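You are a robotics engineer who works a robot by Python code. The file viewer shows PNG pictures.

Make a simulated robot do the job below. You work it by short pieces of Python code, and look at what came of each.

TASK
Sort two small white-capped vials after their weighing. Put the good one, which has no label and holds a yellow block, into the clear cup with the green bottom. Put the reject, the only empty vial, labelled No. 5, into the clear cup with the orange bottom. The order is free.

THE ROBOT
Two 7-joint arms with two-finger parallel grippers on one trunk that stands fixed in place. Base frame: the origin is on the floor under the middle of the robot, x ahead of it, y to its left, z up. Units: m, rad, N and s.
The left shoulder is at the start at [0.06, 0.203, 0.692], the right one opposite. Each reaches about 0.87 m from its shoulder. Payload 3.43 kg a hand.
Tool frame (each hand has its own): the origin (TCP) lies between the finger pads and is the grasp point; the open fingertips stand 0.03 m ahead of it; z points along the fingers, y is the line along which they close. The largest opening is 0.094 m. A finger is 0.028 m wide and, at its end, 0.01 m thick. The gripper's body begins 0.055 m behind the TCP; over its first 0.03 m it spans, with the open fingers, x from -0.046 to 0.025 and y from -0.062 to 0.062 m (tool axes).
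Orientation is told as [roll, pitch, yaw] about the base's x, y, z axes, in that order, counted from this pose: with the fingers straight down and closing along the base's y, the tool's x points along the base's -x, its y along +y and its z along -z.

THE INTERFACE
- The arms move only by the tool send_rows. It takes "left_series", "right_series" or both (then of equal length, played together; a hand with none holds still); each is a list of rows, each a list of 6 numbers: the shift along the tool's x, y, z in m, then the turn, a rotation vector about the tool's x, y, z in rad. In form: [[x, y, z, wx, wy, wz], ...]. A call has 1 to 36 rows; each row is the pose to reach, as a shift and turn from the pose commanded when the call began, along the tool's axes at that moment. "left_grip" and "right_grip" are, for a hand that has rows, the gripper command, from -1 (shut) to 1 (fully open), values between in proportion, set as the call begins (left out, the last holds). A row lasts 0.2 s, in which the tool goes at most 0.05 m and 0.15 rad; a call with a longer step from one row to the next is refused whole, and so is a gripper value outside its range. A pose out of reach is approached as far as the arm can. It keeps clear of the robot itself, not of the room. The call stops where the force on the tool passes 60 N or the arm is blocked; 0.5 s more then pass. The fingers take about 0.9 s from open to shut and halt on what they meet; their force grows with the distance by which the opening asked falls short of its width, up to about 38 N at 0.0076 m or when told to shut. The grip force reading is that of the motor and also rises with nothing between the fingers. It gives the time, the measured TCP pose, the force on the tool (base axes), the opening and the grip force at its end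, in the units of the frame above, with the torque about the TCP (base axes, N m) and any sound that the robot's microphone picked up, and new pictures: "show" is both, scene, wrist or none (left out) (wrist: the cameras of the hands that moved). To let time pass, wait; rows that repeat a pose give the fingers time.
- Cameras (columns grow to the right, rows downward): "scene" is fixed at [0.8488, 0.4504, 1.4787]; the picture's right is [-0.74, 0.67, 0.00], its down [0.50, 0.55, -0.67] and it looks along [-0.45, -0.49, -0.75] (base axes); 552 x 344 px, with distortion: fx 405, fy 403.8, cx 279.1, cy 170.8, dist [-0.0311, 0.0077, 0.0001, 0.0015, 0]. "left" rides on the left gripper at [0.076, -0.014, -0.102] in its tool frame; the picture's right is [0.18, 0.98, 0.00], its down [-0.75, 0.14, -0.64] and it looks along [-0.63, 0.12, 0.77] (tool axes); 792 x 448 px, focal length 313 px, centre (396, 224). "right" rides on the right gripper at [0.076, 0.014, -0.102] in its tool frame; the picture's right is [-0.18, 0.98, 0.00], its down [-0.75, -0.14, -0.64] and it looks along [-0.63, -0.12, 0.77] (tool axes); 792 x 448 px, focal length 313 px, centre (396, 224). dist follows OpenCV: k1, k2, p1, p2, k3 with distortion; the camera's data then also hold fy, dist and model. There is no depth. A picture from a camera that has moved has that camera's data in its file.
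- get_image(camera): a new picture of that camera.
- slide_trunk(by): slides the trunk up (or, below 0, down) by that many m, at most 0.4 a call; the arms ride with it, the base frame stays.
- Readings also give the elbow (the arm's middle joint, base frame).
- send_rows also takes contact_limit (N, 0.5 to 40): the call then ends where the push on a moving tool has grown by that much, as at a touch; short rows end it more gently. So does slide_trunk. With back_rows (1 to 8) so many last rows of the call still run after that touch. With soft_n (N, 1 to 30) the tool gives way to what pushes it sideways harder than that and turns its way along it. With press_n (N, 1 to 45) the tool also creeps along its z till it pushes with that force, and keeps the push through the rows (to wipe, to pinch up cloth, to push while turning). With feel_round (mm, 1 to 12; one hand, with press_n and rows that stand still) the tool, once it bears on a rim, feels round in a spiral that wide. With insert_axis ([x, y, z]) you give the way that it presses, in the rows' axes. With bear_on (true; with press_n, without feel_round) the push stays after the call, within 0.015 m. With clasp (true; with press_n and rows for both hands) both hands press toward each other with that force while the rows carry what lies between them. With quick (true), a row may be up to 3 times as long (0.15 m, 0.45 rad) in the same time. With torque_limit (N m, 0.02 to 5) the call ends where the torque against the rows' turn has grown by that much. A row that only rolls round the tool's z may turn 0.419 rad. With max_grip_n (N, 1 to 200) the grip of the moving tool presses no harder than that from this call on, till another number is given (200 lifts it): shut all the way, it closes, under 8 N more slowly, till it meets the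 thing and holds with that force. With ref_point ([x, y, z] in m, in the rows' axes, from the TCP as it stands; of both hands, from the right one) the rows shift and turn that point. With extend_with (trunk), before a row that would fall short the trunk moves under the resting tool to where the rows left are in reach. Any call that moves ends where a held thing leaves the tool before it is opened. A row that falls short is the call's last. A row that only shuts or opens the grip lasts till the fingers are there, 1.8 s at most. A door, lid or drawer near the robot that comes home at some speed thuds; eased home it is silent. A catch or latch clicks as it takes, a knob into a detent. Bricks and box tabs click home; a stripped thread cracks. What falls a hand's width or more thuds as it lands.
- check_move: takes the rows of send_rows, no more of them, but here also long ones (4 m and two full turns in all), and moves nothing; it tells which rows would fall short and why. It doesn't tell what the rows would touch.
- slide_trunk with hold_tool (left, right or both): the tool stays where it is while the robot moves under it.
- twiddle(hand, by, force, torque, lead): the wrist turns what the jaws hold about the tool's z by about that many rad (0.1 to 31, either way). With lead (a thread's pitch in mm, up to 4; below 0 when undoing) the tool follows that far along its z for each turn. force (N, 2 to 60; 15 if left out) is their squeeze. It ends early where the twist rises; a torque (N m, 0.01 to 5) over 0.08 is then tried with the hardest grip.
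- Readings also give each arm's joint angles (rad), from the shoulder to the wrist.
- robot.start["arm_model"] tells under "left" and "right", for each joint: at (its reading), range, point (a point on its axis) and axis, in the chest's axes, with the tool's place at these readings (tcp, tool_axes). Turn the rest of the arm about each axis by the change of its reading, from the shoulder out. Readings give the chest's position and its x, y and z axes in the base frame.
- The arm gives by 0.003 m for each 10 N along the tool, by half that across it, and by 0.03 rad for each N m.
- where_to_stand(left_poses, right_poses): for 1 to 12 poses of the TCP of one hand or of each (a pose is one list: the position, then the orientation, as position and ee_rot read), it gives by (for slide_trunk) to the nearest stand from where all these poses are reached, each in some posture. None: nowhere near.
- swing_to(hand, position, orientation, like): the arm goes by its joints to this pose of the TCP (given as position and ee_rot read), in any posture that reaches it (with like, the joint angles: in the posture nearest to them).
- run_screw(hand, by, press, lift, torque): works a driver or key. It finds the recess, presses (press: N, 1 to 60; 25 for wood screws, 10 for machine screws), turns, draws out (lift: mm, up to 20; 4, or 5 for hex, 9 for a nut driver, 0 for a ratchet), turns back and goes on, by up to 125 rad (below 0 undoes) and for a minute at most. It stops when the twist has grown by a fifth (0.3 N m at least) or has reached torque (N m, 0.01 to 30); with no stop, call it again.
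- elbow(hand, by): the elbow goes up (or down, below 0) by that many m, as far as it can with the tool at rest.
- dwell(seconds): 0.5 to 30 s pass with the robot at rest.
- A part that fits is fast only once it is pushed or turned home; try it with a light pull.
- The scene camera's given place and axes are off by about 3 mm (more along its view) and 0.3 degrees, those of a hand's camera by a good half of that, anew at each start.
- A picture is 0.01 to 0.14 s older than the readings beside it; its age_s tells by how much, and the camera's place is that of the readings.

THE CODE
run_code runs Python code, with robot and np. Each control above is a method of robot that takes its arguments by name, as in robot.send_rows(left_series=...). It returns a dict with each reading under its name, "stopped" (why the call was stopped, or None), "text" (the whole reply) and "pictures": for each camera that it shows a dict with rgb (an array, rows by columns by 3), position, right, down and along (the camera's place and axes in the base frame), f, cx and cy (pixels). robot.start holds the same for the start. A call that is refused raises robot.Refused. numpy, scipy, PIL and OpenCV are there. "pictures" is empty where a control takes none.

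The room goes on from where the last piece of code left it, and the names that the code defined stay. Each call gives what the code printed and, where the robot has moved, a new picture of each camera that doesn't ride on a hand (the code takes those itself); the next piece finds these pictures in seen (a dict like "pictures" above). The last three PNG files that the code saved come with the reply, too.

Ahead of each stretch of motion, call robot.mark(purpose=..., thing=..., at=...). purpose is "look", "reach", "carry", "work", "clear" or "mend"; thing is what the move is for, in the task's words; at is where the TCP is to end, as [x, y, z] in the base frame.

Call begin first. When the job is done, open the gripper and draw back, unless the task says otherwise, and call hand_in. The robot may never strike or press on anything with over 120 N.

Request:
begin()

```text
The code runs in /workdir/runs/start0.
time: 0.0
left_position: [0.3235, 0.2039, 0.9805]
left_ee_rot: [-0.001, 0.001, 0.0]
left_ft_force: [0.5, -0.6, 0.3]
left_torque: [0.0, -0.02, 0.0]
left_finger_gap: 0.0944
left_grip_force: 0.0
left_joint angles: [0.988, -0.274, 1.18, 1.351, -0.099, 1.957, 0.134]
left_elbow: [0.0424, 0.238, 1.0354]
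right_position: [0.2957, -0.1014, 0.9816]
right_ee_rot: [-0.002, 0.0, 0.001]
right_ft_force: [-0.8, 0.0, 0.8]
right_torque: [-0.01, 0.01, 0.01]
right_finger_gap: 0.0942
right_grip_force: 0.0
right_joint angles: [-1.115, 0.037, -0.279, 1.367, -0.244, 1.991, 0.763]
right_elbow: [0.0905, -0.2834, 1.0258]
trunk travel left (down, up): [-0.247, 0.003]
chest position: [0.0016, -0.0003, 0.6919]
chest axes: [[1.0, -0.0002, -0.0012], [0.0002, 1.0, -0.0001], [0.0012, 0.0001, 1.0]]
at 0 s; pictures: scene
```

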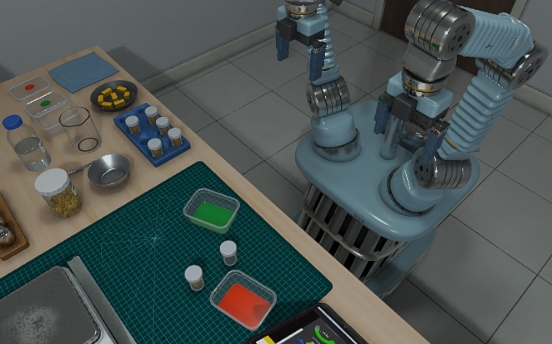

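```python
import numpy as np, cv2
from PIL import Image
print(robot.start.keys())
print(robot.start['arm_model'])
P=robot.start['pictures']
for k,v in P.items(): print(k,{a:b for a,b in v.items() if a!='rgb'})
im=P['scene']['rgb']
Image.fromarray(im).resize((1656,1032),Image.BICUBIC).save('s0.png')
L=robot.get_image(camera='left'); R=robot.get_image(camera='right')
print(L['text'])
Image.fromarray(L['pictures']['left']['rgb']).save('l0.png')
Image.fromarray(R['pictures']['right']['rgb']).save('r0.png')
for k,v in L['pictures'].items(): print(k,{a:b for a,b in v.items() if a!='rgb'})
for k,v in R['pictures'].items(): print(k,{a:b for a,b in v.items() if a!='rgb'})
```

```text
dict_keys(['stopped', 'text', 'time', 'left_position', 'left_ee_rot', 'left_ft_force', 'left_torque', 'left_finger_gap', 'left_grip_force', 'left_joint angles', 'left_elbow', 'right_position', 'right_ee_rot', 'right_ft_force', 'right_torque', 'right_finger_gap', 'right_grip_force', 'right_joint angles', 'right_elbow', 'trunk travel left (down, up)', 'chest position', 'chest axes', 'pictures', 'arm_model'])
{'left': {'at': [0.98803, -0.27437, 1.17897, 1.35088, -0.09896, 1.95686, 0.13491], 'range': [[-2.25147, 2.25147], [-1.46608, 2.05949], [-2.56563, 2.56563], [0.03491, 2.56563], [-2.86234, 2.86234], [-2.00713, 2.00713], [-3.00197, 3.00197]], 'point': [[0.0593, 0.1473, -0.1509], [0.0592, 0.2028, 0.0011], [0.0437, 0.2149, 0.1022], [0.0431, 0.2375, 0.3442], [0.123, 0.2302, 0.4161], [0.3207, 0.2034, 0.4974], [0.3207, 0.2034, 0.4274]], 'axis': [[-0.0011, 0.3428, 0.9394], [-0.8347, 0.517, -0.1897], [0.1504, -0.1175, -0.9816], [0.1709, 0.9811, -0.0912], [-0.9175, 0.1247, -0.3776], [0.1346, 0.9909, 0.0002], [-0.0011, -0.0001, 1.0]], 'slides': [False, False, False, False, False, False, False], 'tcp': [0.3209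, 0.2034, 0.2924], 'tool_axes': [[-1.0, 0.0002, -0.0011], [0.0002, 1.0, 0.0001], [0.0011, 0.0001, -1.0]]}, 'right': {'at': [-1.11527, 0.03648, -0.2796, 1.36642, -0.2447, 1.99229, 0.76253], 'range': [[-2.25147, 2.25147], [-1.46608, 2.05949], [-2.56563, 2.56563], [0.03491, 2.56563], [-2.86234, 2.86234], [-2.00713, 2.00713], [-3.00197, 3.00197]], 'point': [[0.0593, -0.1473, -0.1509], [0.0592, -0.2029, 0.0011], [0.0607, -0.235, 0.0989], [0.0887, -0.2841, 0.3353], [0.1511, -0.2366, 0.4092], [0.2931, -0.1008, 0.4976], [0.2932, -0.1008, 0.4276]], 'axis': [[0.0011, 0.343, -0.9394], [-0.8983, 0.4132, 0.1498], [0.0148, -0.312, 0.95], [-0.7422, 0.6332, 0.2196], [0.6591, 0.6303, 0.4103], [-0.6907, 0.7232, -0.0013], [0.0019, -0.0001, -1.0]], 'slides': [False, False, False, False, False, False, False], 'tcp': [0.2935, -0.1008, 0.2926], 'tool_axes': [[-1.0, 0.0002, -0.0019], [0.0002, 1.0, -0.0001], [0.0019, -0.0001, -1.0]]}}
scene {'position': array([0.8488, 0.4504, 1.4787]), 'right': array([-0.741 ,  0.6715,  0.    ]), 'down': array([ 0.5011,  0.553 , -0.6657]), 'along': array([-0.447 , -0.4933, -0.7462]), 'f': 405.0, 'cx': 279.1, 'cy': 170.8, 'fy': 403.8, 'dist': array([-0.0311,  0.0077,  0.0001,  0.0015,  0.    ]), 'model': 'radial', 'age_s': 0.08}
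right {'position': array([ 0.221 , -0.0872,  1.084 ]), 'right': array([ 1.844e-01,  9.828e-01, -1.000e-04]), 'down': array([ 0.754 , -0.1414,  0.6415]), 'along': array([ 0.6304, -0.1184, -0.7671]), 'f': 313.1, 'cx': 396.0, 'cy': 224.0, 'age_s': 0.017}
left {'position': array([0.2461, 0.1897, 1.0842]), 'right': array([-0.1832,  0.9831,  0.0015]), 'down': array([0.7544, 0.1397, 0.6414]), 'along': array([ 0.6304,  0.1186, -0.7672]), 'f': 313.1, 'cx': 396.0, 'cy': 224.0, 'age_s': 0.023}
taken
left {'position': array([0.2461, 0.1897, 1.0842]), 'right': array([-0.1832,  0.9831,  0.0015]), 'down': array([0.7544, 0.1397, 0.6414]), 'along': array([ 0.6304,  0.1186, -0.7672]), 'f': 313.1, 'cx': 396.0, 'cy': 224.0, 'age_s': 0.023}
right {'position': array([ 0.221 , -0.0872,  1.084 ]), 'right': array([ 1.844e-01,  9.828e-01, -1.000e-04]), 'down': array([ 0.754 , -0.1414,  0.6415]), 'along': array([ 0.6304, -0.1184, -0.7671]), 'f': 313.1, 'cx': 396.0, 'cy': 224.0, 'age_s': 0.017}
at 0 s; pictures: s0.png, l0.png, r0.png
```

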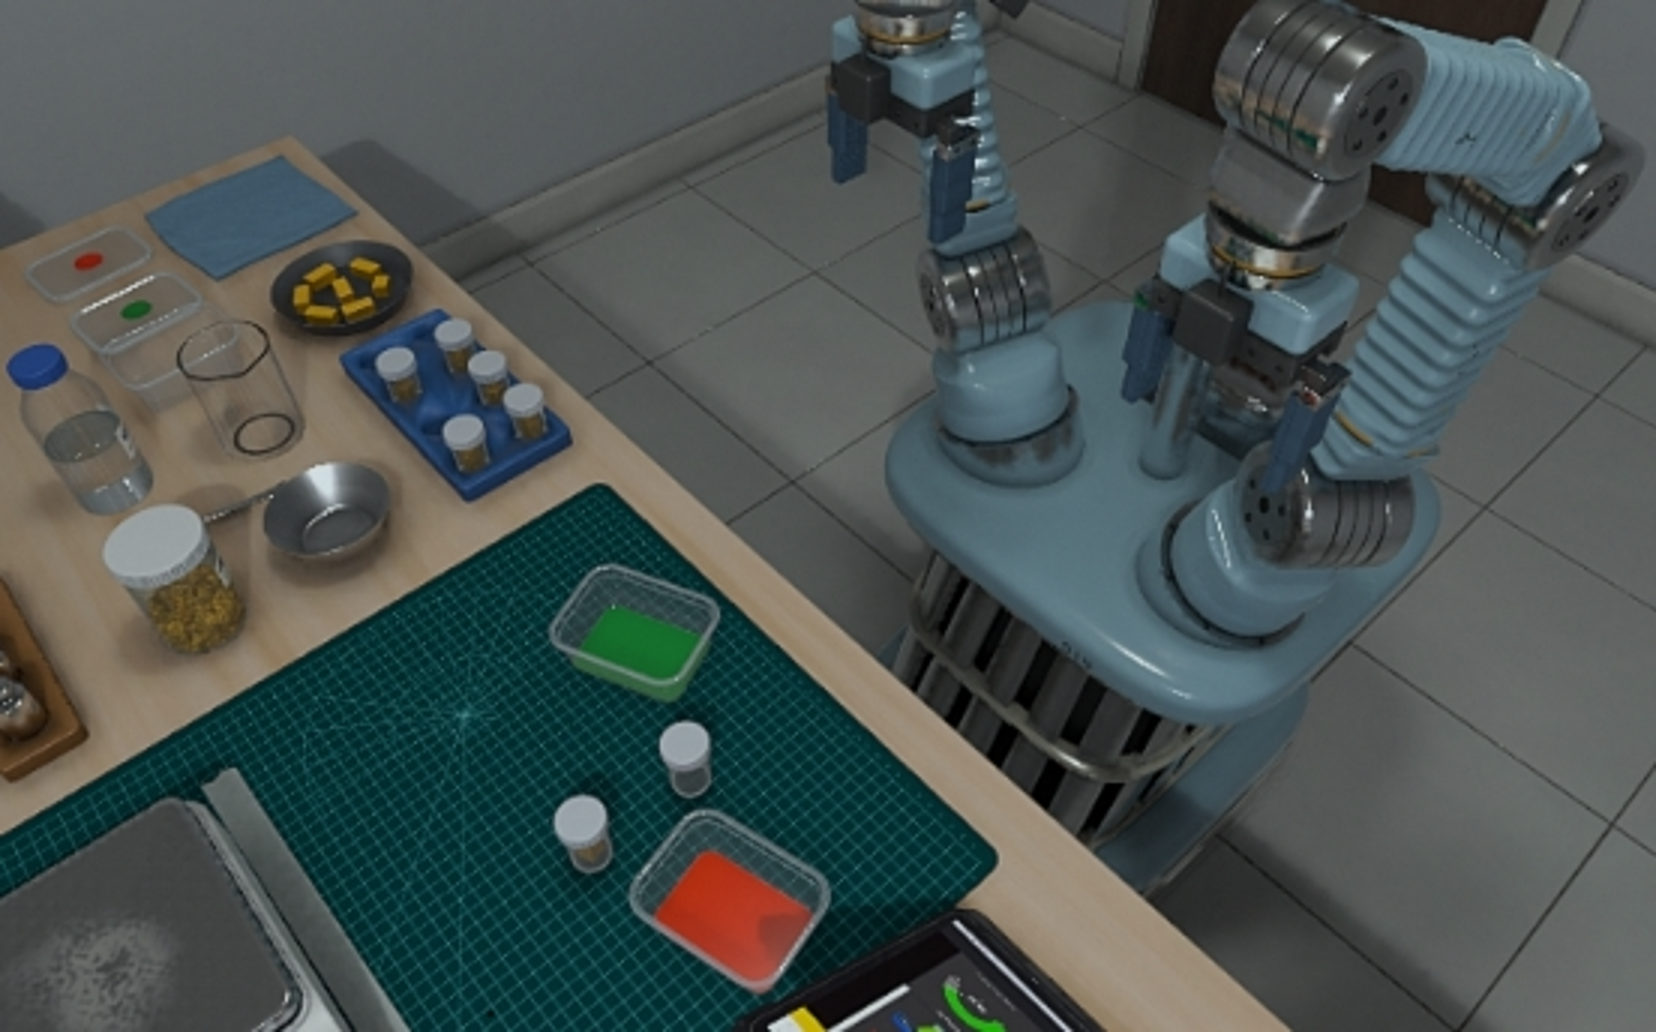

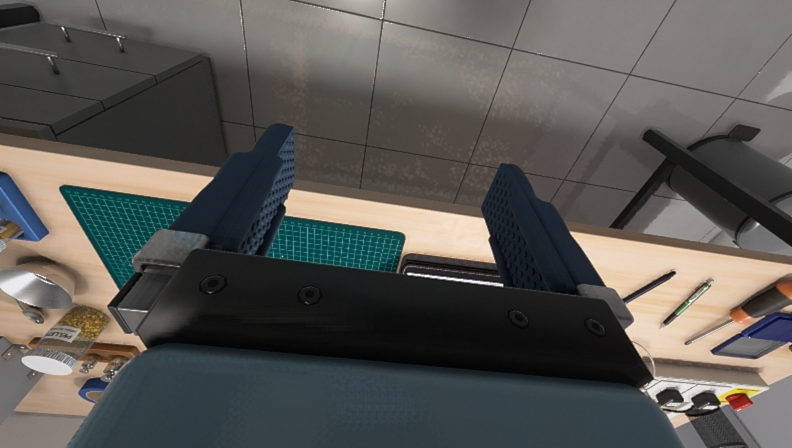

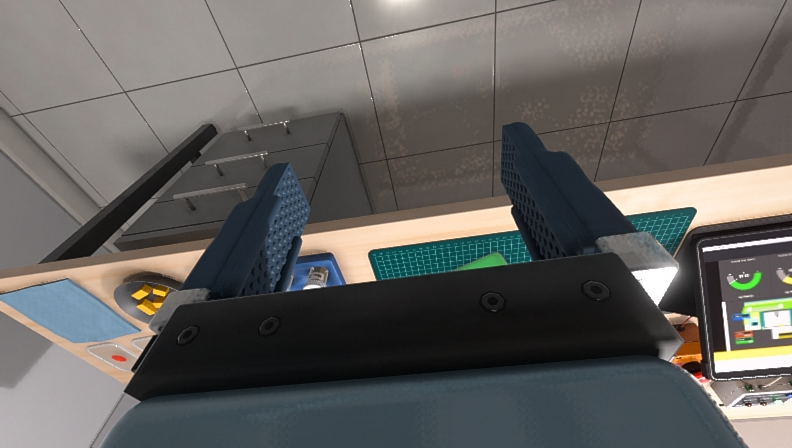

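```python
def ray(c,u,v):
    fy=c.get('fy',c['f'])
    if 'dist' in c:
        K=np.array([[c['f'],0,c['cx']],[0,fy,c['cy']],[0,0,1]])
        x,y=cv2.undistortPoints(np.array([[[u,v]]],float),K,np.array(c['dist']))[0,0]
    else:
        x=(u-c['cx'])/c['f']; y=(v-c['cy'])/fy
    d=np.array(c['along'])+x*np.array(c['right'])+y*np.array(c['down'])
    return np.array(c['position']),d/np.linalg.norm(d)
def onz(c,u,v,z):
    o,d=ray(c,u,v); return o+d*(z-o[2])/d[2]
def tri(obs):
    A=np.zeros((3,3));b=np.zeros(3);rs=[]
    for c,u,v in obs:
        o,d=ray(c,u,v);M=np.eye(3)-np.outer(d,d);A+=M;b+=M@o;rs.append((o,M))
    p=np.linalg.solve(A,b)
    return p,[round(float(np.linalg.norm(M@(p-o))),4) for o,M in rs]
def proj(c,p):
    q=np.array(p)-c['position'];x=q@c['right']/(q@c['along']);y=q@c['down']/(q@c['along'])
    if 'dist' in c:
        k1,k2,p1,p2,k3=c['dist'];r2=x*x+y*y;s=1+k1*r2+k2*r2*r2
        x,y=x*s+2*p1*x*y+p2*(r2+2*x*x),y*s+p1*(r2+2*y*y)+2*p2*x*y
    return np.array([c['cx']+c['f']*x,c['cy']+c.get('fy',c['f'])*y])
def crop(c,x0,y0,x1,y1,s,name):
    Image.fromarray(c['rgb'][y0:y1,x0:x1]).resize(((x1-x0)*s,(y1-y0)*s),Image.BICUBIC).save(name)
S0=P['scene'];L0=L['pictures']['left'];R0=R['pictures']['right']
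print(tri([(S0,199.7,161),(L0,61,186),(R0,369.5,251)]))
print(tri([(S0,332,286),(L0,405,234),(R0,696,208)]))
crop(S0,170,175,290,335,8,'c.png')
```

```text
(array([ 0.53673273, -0.18603432,  0.75125674]), [0.0004, 0.0015, 0.0017])
(array([0.53800333, 0.25763599, 0.75111964]), [0.0008, 0.0017, 0.0021])
at 0 s; pictures: c.png
```

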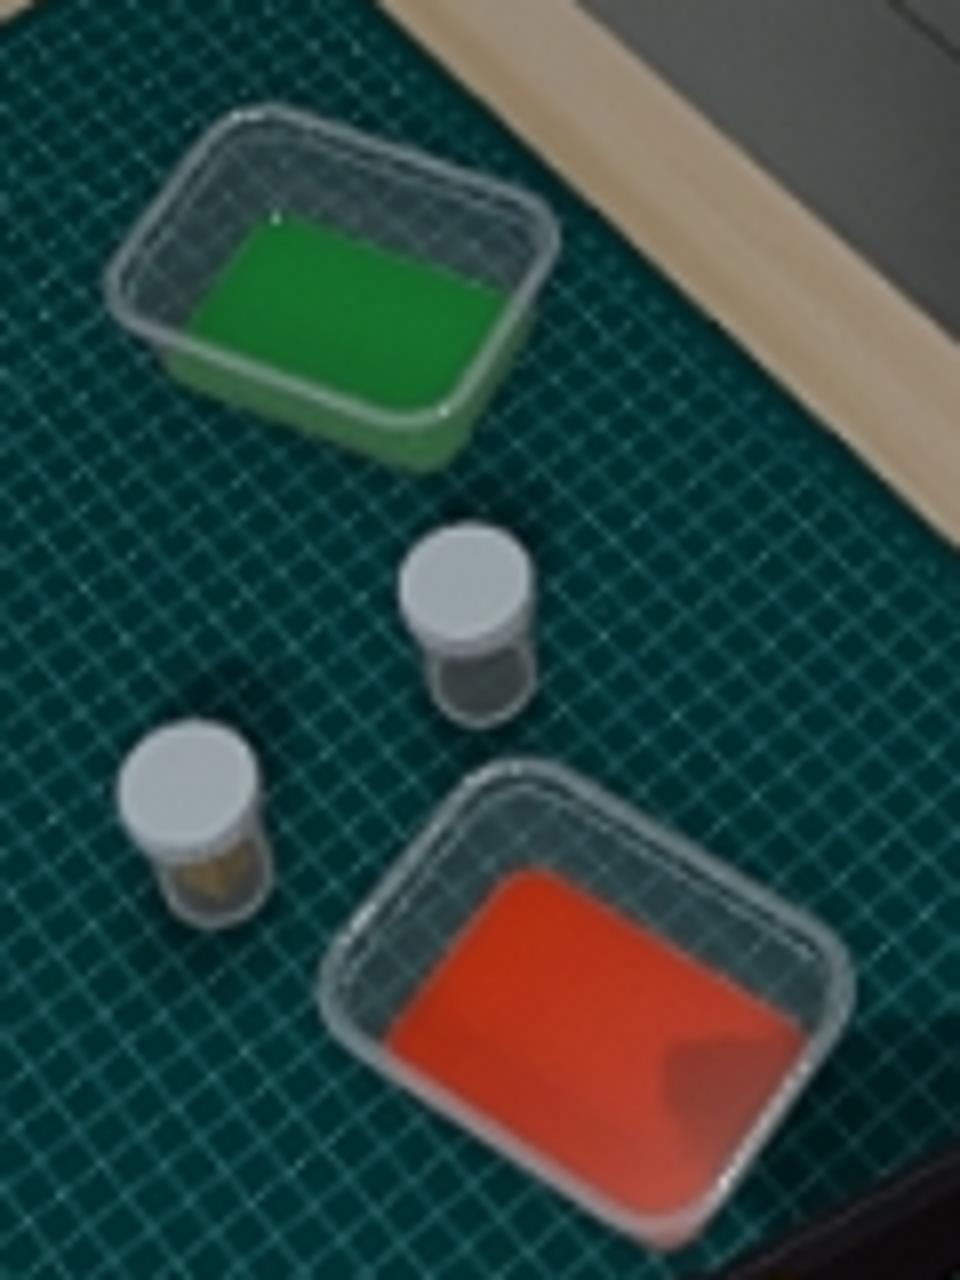

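```python
def cp(X,Y,x0=170,y0=175,s=8): return (x0+(X+.5)/s-.5,y0+(Y+.5)/s-.5)
zt=0.752
for n,top,bot in (('empty',(466,580),(483,680)),('good',(188,783),(216,880))):
    b=onz(S0,*cp(*bot),zt+0.001)
    for h in (0.04,0.045,0.05,0.055,0.06,0.065):
        print(n,h,b.round(4),onz(S0,*cp(*top),zt+h).round(4))
print('cap dia',np.linalg.norm(onz(S0,*cp(399,585),zt+.052)-onz(S0,*cp(534,577),zt+.052)))
print('green bottom',[onz(S0,*cp(*p),zt+.002).round(3) for p in [(280,205),(530,295),(435,485),(150,368)]])
print('orange bottom',[onz(S0,*cp(*p),zt+.002).round(3) for p in [(525,855),(820,1035),(675,1260),(370,1055)]])
for h in (.03,.04,.05):
  print(h,'green rim',[onz(S0,*cp(*p),zt+h).round(3) for p in [(245,90),(575,210),(440,445),(88,300)]])
  print(h,'orange rim',[onz(S0,*cp(*p),zt+h).round(3) for p in [(505,735),(875,970),(685,1260),(300,995)]])
```

```text
empty 0.04 [0.6485 0.082  0.753 ] [0.6456 0.0773 0.792 ]
empty 0.045 [0.6485 0.082  0.753 ] [0.6471 0.08   0.797 ]
empty 0.05 [0.6485 0.082  0.753 ] [0.6485 0.0827 0.802 ]
empty 0.055 [0.6485 0.082  0.753 ] [0.65   0.0854 0.807 ]
empty 0.06 [0.6485 0.082  0.753 ] [0.6515 0.0881 0.812 ]
empty 0.065 [0.6485 0.082  0.753 ] [0.653  0.0908 0.817 ]
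good 0.04 [0.7296 0.082  0.753 ] [0.727  0.0772 0.792 ]
good 0.045 [0.7296 0.082  0.753 ] [0.7279 0.08   0.797 ]
good 0.05 [0.7296 0.082  0.753 ] [0.7287 0.0827 0.802 ]
good 0.055 [0.7296 0.082  0.753 ] [0.7296 0.0854 0.807 ]
good 0.06 [0.7296 0.082  0.753 ] [0.7305 0.0881 0.812 ]
good 0.065 [0.7296 0.082  0.753 ] [0.7314 0.0908 0.817 ]
cap dia 0.032236632931273435
green bottom [array([ 0.599, -0.076,  0.754]), array([ 0.566, -0.004,  0.754]), array([0.623, 0.028, 0.754]), array([ 0.658, -0.053,  0.754])]
orange bottom [array([0.67 , 0.127, 0.754]), array([0.648, 0.209, 0.754]), array([0.706, 0.226, 0.754]), array([0.728, 0.143, 0.754])]
0.03 green rim [array([ 0.592, -0.095,  0.782]), array([ 0.55 , -0.   ,  0.782]), array([0.623, 0.036, 0.782]), array([ 0.665, -0.063,  0.782])]
0.03 orange rim [array([0.662, 0.112, 0.782]), array([0.636, 0.215, 0.782]), array([0.71 , 0.236, 0.782]), array([0.736, 0.133, 0.782])]
0.04 green rim [array([ 0.596, -0.087,  0.792]), array([0.555, 0.006, 0.792]), array([0.627, 0.042, 0.792]), array([ 0.668, -0.056,  0.792])]
0.04 orange rim [array([0.664, 0.117, 0.792]), array([0.639, 0.218, 0.792]), array([0.712, 0.239, 0.792]), array([0.738, 0.137, 0.792])]
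0.05 green rim [array([ 0.6  , -0.08 ,  0.802]), array([0.559, 0.013, 0.802]), array([0.63 , 0.048, 0.802]), array([ 0.67 , -0.049,  0.802])]
0.05 orange rim [array([0.667, 0.122, 0.802]), array([0.642, 0.222, 0.802]), array([0.714, 0.242, 0.802]), array([0.74 , 0.142, 0.802])]
at 0 s; pictures: none, as the robot has not moved
```

```python
from scipy.spatial.transform import Rotation as Rot, Slerp
R00=np.diag([-1.,1,-1])
def ori(tilt,yaw): return Rot.from_euler('xyz',[0,-tilt,yaw],degrees=True).as_matrix()@R00
def rd(r,h='left'): return np.array(r[h+'_position'],float),Rot.from_euler('xyz',r[h+'_ee_rot']).as_matrix()@R00
def rel(p0,Ra,p,Rb): return list(map(float,np.r_[Ra.T@(np.array(p)-p0),Rot.from_matrix(Ra.T@Rb).as_rotvec()]))
cur=rd(robot.start)
for tilt in (25,30,35):
    poses=[((0.61,0.09,0.875),ori(tilt,-15)),((0.641,0.084,0.808),ori(tilt,-15)),((0.641,0.084,0.875),ori(tilt,-15)),((0.68,0.176,0.875),ori(tilt,8)),((0.68,0.176,0.81),ori(tilt,8)),((0.68,0.176,0.86),ori(tilt,8)),((0.70,0.082,0.86),ori(tilt,0)),((0.721,0.082,0.808),ori(tilt,0)),((0.71,0.075,0.875),ori(tilt,0)),((0.603,-0.027,0.875),ori(tilt,15)),((0.603,-0.027,0.81),ori(tilt,15))]
    r=robot.check_move(left_series=[rel(*cur,*q) for q in poses])
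    print(tilt,r['text'])
print('scale',onz(S0,76,257,.77),onz(S0,133,343,.77),'tablet',onz(S0,320,303,.765),onz(S0,250,340,.765))
```

```text
25 left hand would fall short: row 7, 9, 10 (row 7: the arm is stretched; short by 0.019 m and 0.035 rad; another posture of the arm reaches the last pose; with extend_with the robot looks for a place from which the rows are in reach)
30 left hand would fall short: row 9 (row 9: the arm is stretched; short by 0.012 m and 0.0 rad; another posture of the arm reaches the last pose; with extend_with the robot looks for a place from which the rows are in reach)
35 every row is in reach
scale [ 0.87813708 -0.11876944  0.77      ] [0.87574299 0.10727945 0.77      ] tablet [0.58445266 0.27008165 0.765     ] [0.7221996  0.23559932 0.765     ]
at 0 s; pictures: scene
```

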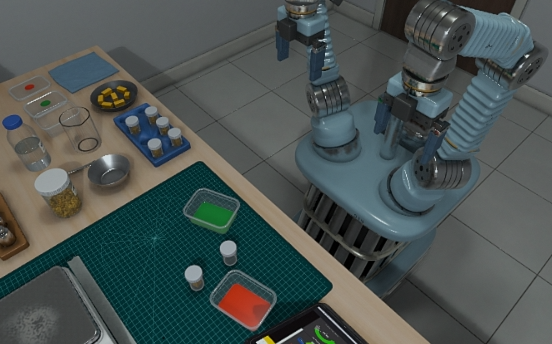

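```python
from scipy.interpolate import PchipInterpolator
cmd=[cur[0].copy(),cur[1].copy()]
def plan(wps,step=0.042,astep=0.12,nmin=3,ease=0.75):
    p0,Ra=cmd
    pts=np.array([np.zeros(6)]+[rel(p0,Ra,p,Rb) for p,Rb in wps])
    d=np.maximum(np.linalg.norm(np.diff(pts[:,:3],axis=0),axis=1),np.linalg.norm(np.diff(pts[:,3:],axis=0),axis=1)*step/astep)
    s=np.r_[0,np.cumsum(d)];s/=s[-1]
    f=PchipInterpolator(s,pts,axis=0)
    for n in range(nmin,37):
        t=np.arange(n+1)/n; u=(1-ease)*t+ease*(3*t*t-2*t**3)
        rows=f(u);dd=np.diff(rows,axis=0)
        if np.linalg.norm(dd[:,:3],axis=1).max()<=step and np.linalg.norm(dd[:,3:],axis=1).max()<=astep: break
    return [list(map(float,x)) for x in rows[1:]]
def show(r):
    print({k:r.get(k) for k in ('stopped','time','left_position','left_ee_rot','left_ft_force','left_finger_gap','left_grip_force','left_joint angles','left_elbow')})
def go(wps,step=0.042,astep=0.12,nmin=3,ease=0.75,**kw):
    rows=plan(wps,step,astep,nmin,ease)
    r=robot.send_rows(left_series=rows,**kw)
    if r['stopped']: cmd[0],cmd[1]=rd(r)
    else: cmd[0],cmd[1]=np.array(wps[-1][0],float),wps[-1][1]
    print(len(rows),'rows');print(r['text']);return r
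def gp(gap): return 2*gap/0.094-1
Rg=ori(36,-15);C=np.array([0.6485,0.082,0.796])
G=C-0.016*Rg[:,2];pre=G-0.065*Rg[:,2]
print(G,pre)
robot.mark(purpose='reach',thing='the reject, empty vial No. 5',at=list(map(float,G)))
r=go([(pre,Rg)],left_grip=gp(0.054),show='both')
L1=r['pictures']['left'];S1=r['pictures']['scene']
crop(L1,0,0,792,448,2,'l1.png')
```

```text
[0.63941589 0.08443408 0.80894427] [0.60251169 0.09432253 0.86153038]
11 rows
time: 3.5
left_position: [0.6004, 0.0956, 0.8626]
left_ee_rot: [0.004, -0.626, -0.261]
left_ft_force: [0.3, -0.6, 0.5]
left_torque: [0.02, 0.0, -0.04]
left_finger_gap: 0.0542
left_grip_force: 0.0
left_joint angles: [1.988, -0.525, 2.025, 1.426, 0.255, 0.885, -0.237]
left_elbow: [0.1636, 0.1552, 1.0177]
right_position: [0.2954, -0.1017, 0.9812]
right_ee_rot: [-0.002, 0.002, 0.001]
right_ft_force: [-0.4, -0.1, -0.1]
right_torque: [0.0, -0.01, -0.01]
right_finger_gap: 0.0942
right_grip_force: 0.1
right_joint angles: [-1.117, 0.035, -0.278, 1.368, -0.244, 1.993, 0.766]
right_elbow: [0.0913, -0.2864, 1.0271]
left joints allow a turn about the tool's z of: [2.967, -3.665]
trunk travel left (down, up): [-0.247, 0.003]
chest position: [0.0021, -0.0005, 0.6919]
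chest axes: [[1.0, 0.0, -0.0018], [0.0, 1.0, 0.0003], [0.0018, -0.0003, 1.0]]
at 3 s; pictures: scene, l1.png
```

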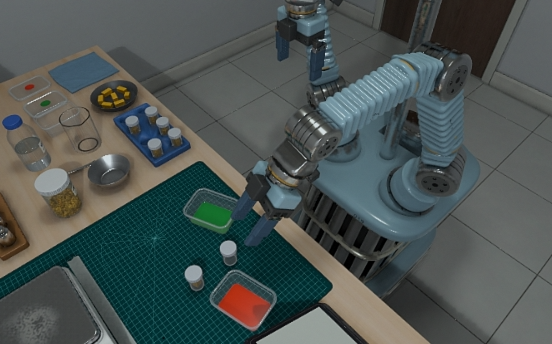

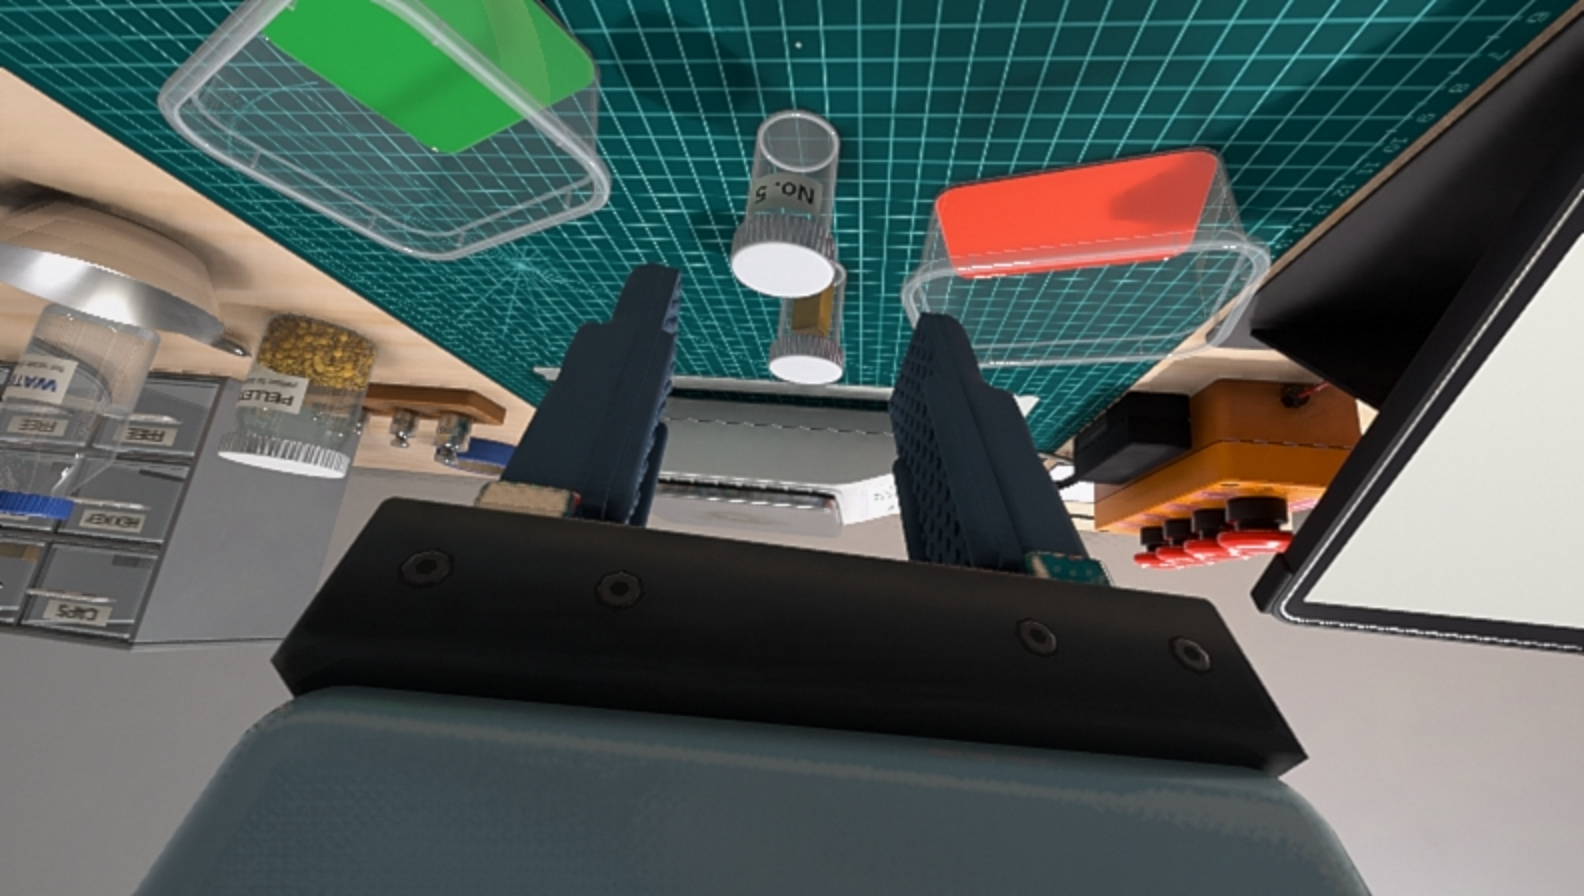

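```python
crop(L1,340,40,460,200,7,'a.png')
crop(L1,440,40,700,330,4,'b.png')
crop(S1,200,260,380,344,7,'c.png')
print(tri([(S0,*cp(466,580)),(L1,391.2,134)]))
print(tri([(S0,*cp(483,680)),(L1,398.5,71)]))
print(tri([(S0,*cp(188,783)),(L1,402.7,184)]))
print('tablet top',tri([(R0,712,379),(L1,637,308)]))
print('tablet bottom',tri([(R0,697,233),(S0,322,303),(L0,404,255)]))
```

```text
(array([0.64810363, 0.08118074, 0.80059377]), [0.0007, 0.0007])
(array([0.6487913 , 0.08113328, 0.75361507]), [0.0011, 0.0011])
(array([0.72845014, 0.08109356, 0.80037019]), [0.0006, 0.0006])
tablet top (array([0.75063968, 0.27100381, 0.88387649]), [0.0004, 0.0004])
tablet bottom (array([0.57802113, 0.26763681, 0.75603784]), [0.0045, 0.0026, 0.0053])
at 3 s; pictures: a.png, b.png, c.png
```

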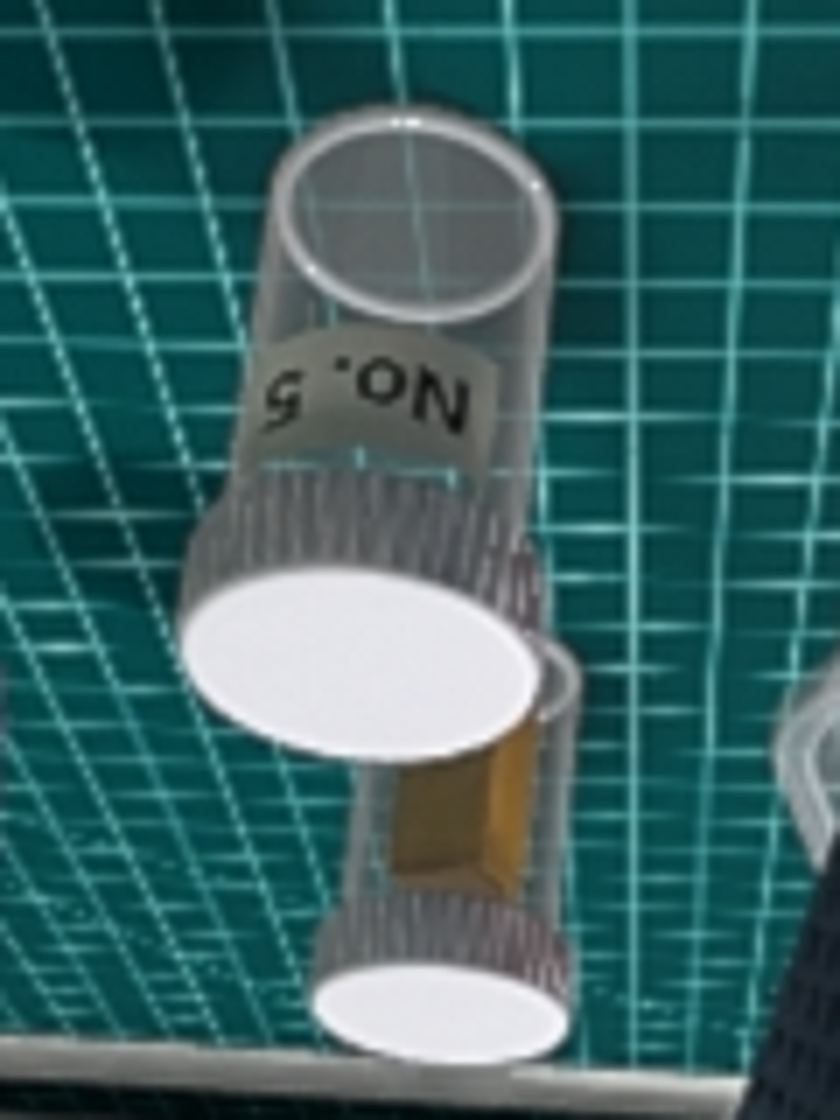

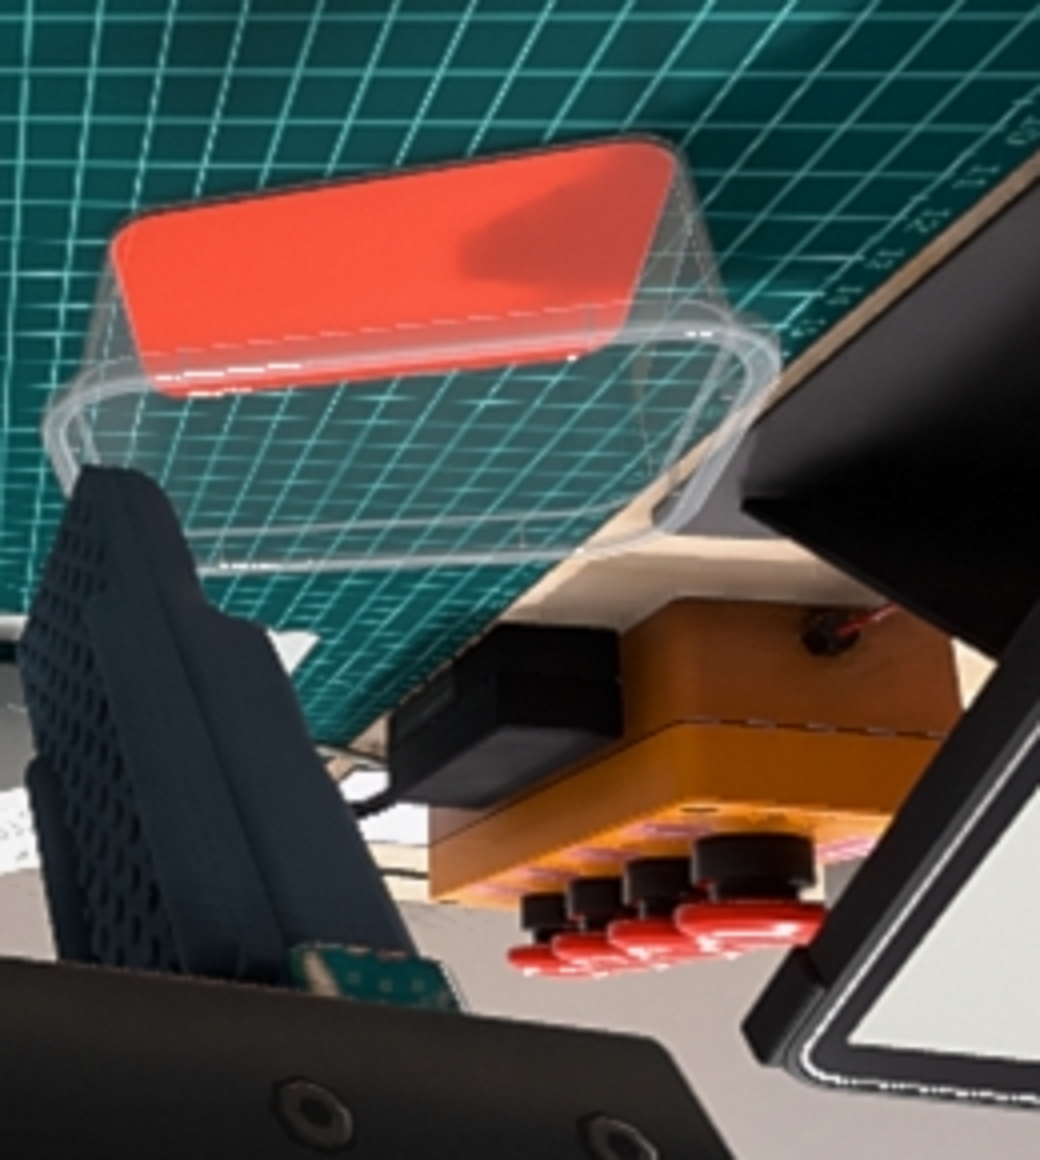

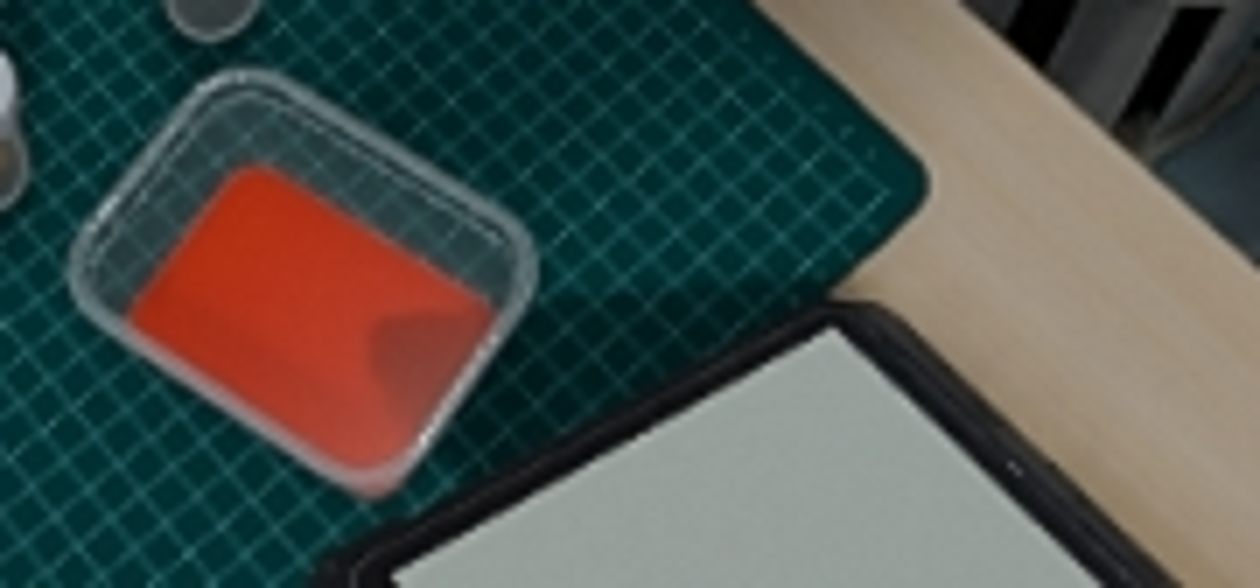

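```python
L1b=robot.get_image(camera='left')['pictures']['left']
print(L1['position'],L1b['position'],L1b['along'],L1['along'])
from scipy.optimize import least_squares
def rr_sd(p,cx,cy,a,hx,hy,rad):
    c,s=np.cos(a),np.sin(a);d=p[:2]-[cx,cy];q=np.abs([c*d[0]+s*d[1],-s*d[0]+c*d[1]])-[hx-rad,hy-rad]
    return np.linalg.norm(np.maximum(q,0))+min(max(q),0)-rad
def fit(obs,x0):
    f=lambda x:[rr_sd(onz(c,u,v,x[6]),*x[:6]) for c,u,v in obs]
    s=least_squares(f,x0);return s.x,np.abs(s.fun).max()
oo=[(S0,*cp(*p)) for p in [(520,757),(460,780),(400,855),(335,945),(319,990),(350,1035),(500,1142),(620,1228),(700,1235),(780,1130),(850,1020),(850,965),(800,915),(680,838)]]
oo+=[(L1,*cp(*p,440,40,4)) for p in [(44,430),(55,470),(300,573),(450,563),(600,550),(690,525),(745,430),(781,365),(750,325)]]
xo,e=fit(oo,[.688,.177,.24,.038,.052,.015,.79]);print(xo.round(4),np.degrees(xo[2]),e)
gg=[(S0,*cp(*p)) for p in [(270,102),(215,122),(160,195),(106,280),(130,328),(260,380),(390,428),(455,415),(510,330),(559,240),(535,198),(400,143)]]
gg+=[(L1,p[0]/2-.25,p[1]/2-.25) for p in [(159,103),(190,55),(180,140),(300,205),(420,258),(470,255),(540,228),(611,190),(595,150)]]
xg,e=fit(gg,[.612,-.024,.41,.038,.052,.015,.79]);print(xg.round(4),np.degrees(xg[2]),e)
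top=onz(L1,*cp(361,663,340,40,7),0.8006);print('cap top from hand cam',top, 'dia',np.linalg.norm(onz(L1,*cp(181,640,340,40,7),.8006)-onz(L1,*cp(541,686,340,40,7),.8006)))
print('good top',onz(L1,*cp(441,1013,340,40,7),0.8006))
for yaw in (-25,-15,0):
    Rg=ori(36,yaw);C=np.array([0.6483,0.081,0.795]);G=C-0.016*Rg[:,2]
    print(yaw,[(round(rr_sd(G+Rg@[x,y,z],*xo[:6]),4),round((G+Rg@[x,y,z])[2],3)) for x,y,z in [(-.014,.037,.03),(.014,.037,.03),(0,.037,.03),(.014,.045,0),(-.014,.045,0)]])
```

```text
[0.4786 0.113  0.9022] [0.4786 0.113  0.9022] [ 0.9587 -0.1322 -0.2517] [ 0.9587 -0.1322 -0.2517]
[0.6891 0.1772 0.2744 0.0398 0.0538 0.0177 0.7918] 15.723664059834741 0.0026312883275202183
[ 0.6121 -0.0241  0.4214  0.0406  0.0548  0.0202  0.7927] 24.143092260081623 0.0024880028720457234
cap top from hand cam [0.6489964  0.08041901 0.8006    ] dia 0.031965056542687845
good top [0.72930369 0.08035982 0.8006    ]
-25 [(np.float64(0.0127), np.float64(0.792)), (np.float64(0.0087), np.float64(0.775)), (np.float64(0.0084), np.float64(0.784)), (np.float64(0.012), np.float64(0.8)), (np.float64(0.0), np.float64(0.816))]
-15 [(np.float64(0.0071), np.float64(0.792)), (np.float64(0.0119), np.float64(0.775)), (np.float64(0.0071), np.float64(0.784)), (np.float64(0.0205), np.float64(0.8)), (np.float64(0.0025), np.float64(0.816))]
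0 [(np.float64(0.0032), np.float64(0.792)), (np.float64(0.0197), np.float64(0.775)), (np.float64(0.0104), np.float64(0.784)), (np.float64(0.0334), np.float64(0.8)), (np.float64(0.0117), np.float64(0.816))]
at 3 s; pictures: none, as the robot has not moved
```

```python
Rg=ori(36,-15);C=np.array([0.6487,0.0806,0.795]);G=C-0.016*Rg[:,2]
r=go([(G,Rg)],step=0.02,show='both')
L2=r['pictures']['left'];crop(L2,196,0,596,300,3,'l2.png')
print(G)
```

```text
5 rows
time: 5.1
left_position: [0.6378, 0.0817, 0.8116]
left_ee_rot: [0.002, -0.625, -0.263]
left_ft_force: [0.2, -0.6, 0.4]
left_torque: [-0.03, 0.0, -0.02]
left_finger_gap: 0.0542
left_grip_force: 0.1
left_joint angles: [2.101, -0.665, 2.053, 1.412, 0.435, 0.803, -0.347]
left_elbow: [0.2017, 0.1247, 0.9969]
right_position: [0.2953, -0.1019, 0.9812]
right_ee_rot: [-0.002, 0.002, 0.001]
right_ft_force: [0.0, -0.8, 1.0]
right_torque: [0.01, 0.04, 0.02]
right_finger_gap: 0.0942
right_grip_force: 0.0
right_joint angles: [-1.117, 0.035, -0.278, 1.368, -0.244, 1.993, 0.766]
right_elbow: [0.0913, -0.2864, 1.0271]
left joints allow a turn about the tool's z of: [2.793, -3.665]
trunk travel left (down, up): [-0.247, 0.003]
chest position: [0.0021, -0.0006, 0.6915]
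chest axes: [[1.0, 0.0, -0.0019], [0.0, 1.0, 0.0004], [0.0019, -0.0004, 1.0]]
[0.63961589 0.08303408 0.80794427]
at 5 s; pictures: scene, l2.png
```

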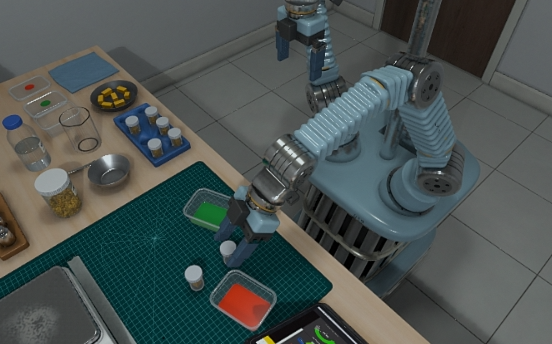

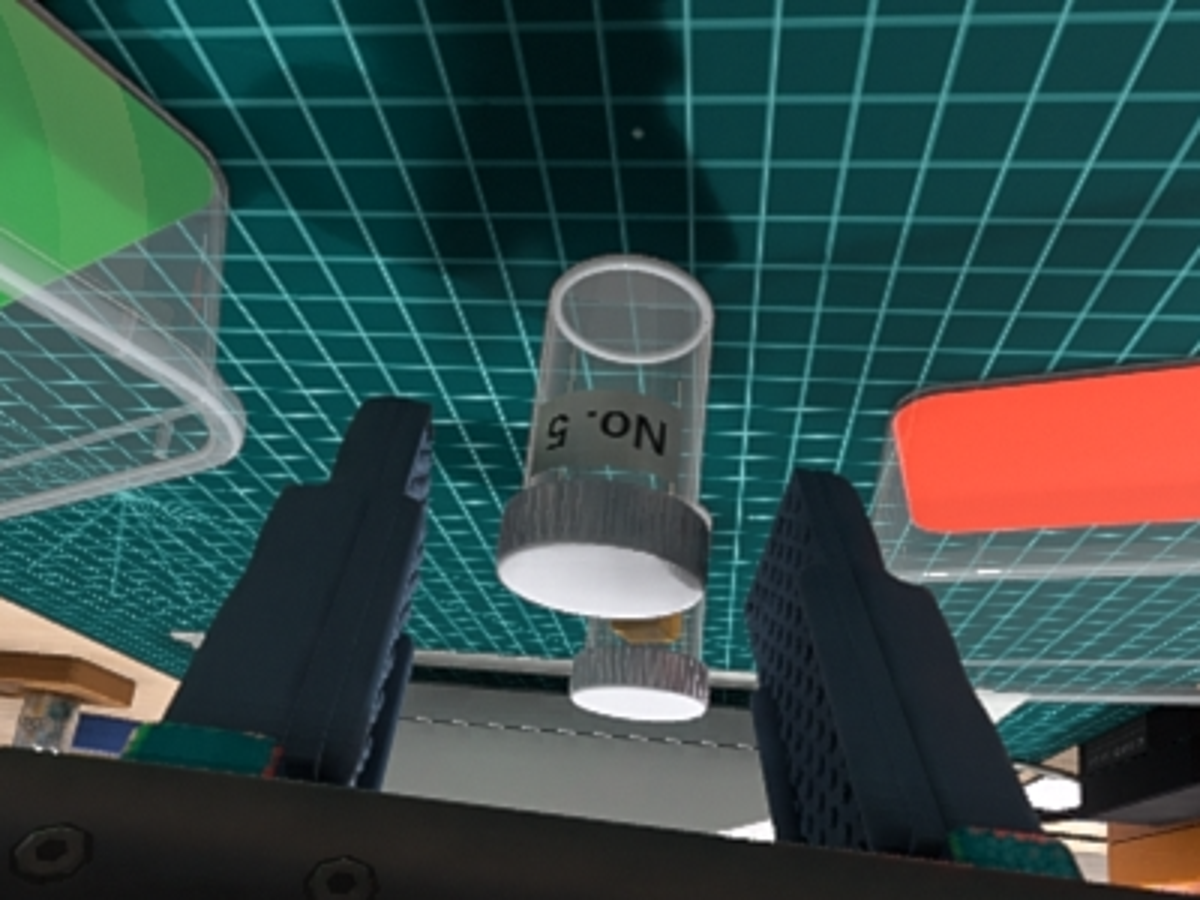

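```python
G2=G+Rg@[0,0.0015,0.002]
row=rel(*cmd,G2,Rg)
r=robot.send_rows(left_series=[row]*4,left_grip=-1,max_grip_n=12,show='wrist');cmd[0]=G2
show(r)
L3=r['pictures']['left'];crop(L3,196,0,596,300,3,'l3.png')
```

```text
{'stopped': None, 'time': 6.3, 'left_position': [0.6397, 0.0838, 0.8083], 'left_ee_rot': [0.0, -0.627, -0.26], 'left_ft_force': [-0.5, 0.5, -0.7], 'left_finger_gap': 0.0368, 'left_grip_force': 0.2, 'left_joint angles': [2.108, -0.665, 2.056, 1.415, 0.438, 0.798, -0.354], 'left_elbow': [0.2032, 0.1259, 0.9985]}
at 6 s; pictures: scene, l3.png
```

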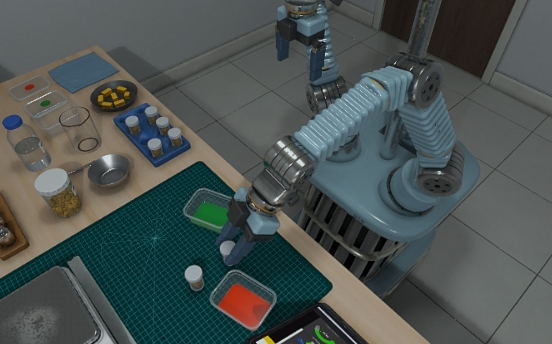

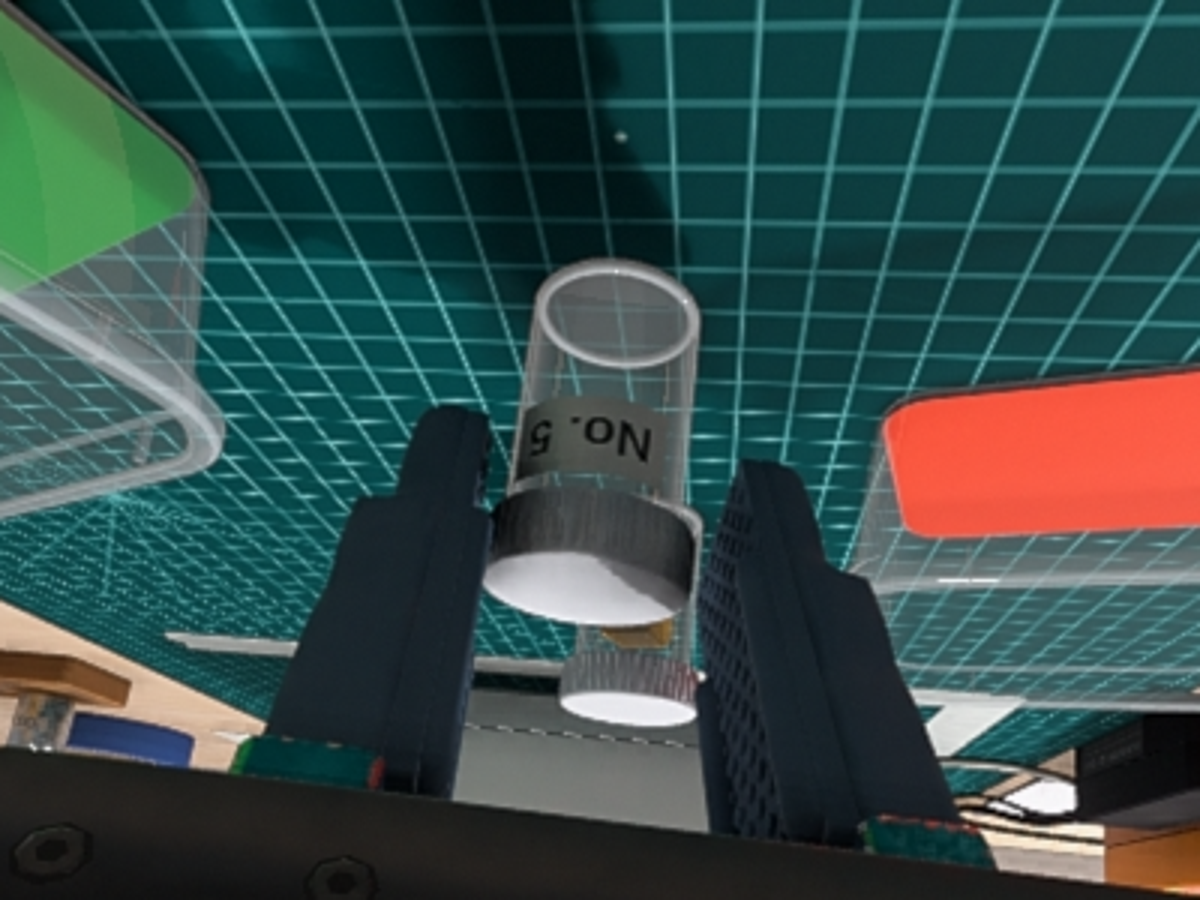

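```python
r=robot.send_rows(left_series=[[0]*6],left_grip=-1,show='wrist')
show(r)
L3=r['pictures']['left'];crop(L3,196,0,596,300,3,'l3.png');held=rd(r)
```

```text
{'stopped': None, 'time': 7.0, 'left_position': [0.6395, 0.0832, 0.8095], 'left_ee_rot': [0.0, -0.625, -0.261], 'left_ft_force': [-1.2, -0.8, 1.7], 'left_finger_gap': 0.0308, 'left_grip_force': 10.1, 'left_joint angles': [2.108, -0.667, 2.056, 1.412, 0.44, 0.801, -0.353], 'left_elbow': [0.2044, 0.1279, 0.9947]}
at 7 s; pictures: scene, l3.png
```

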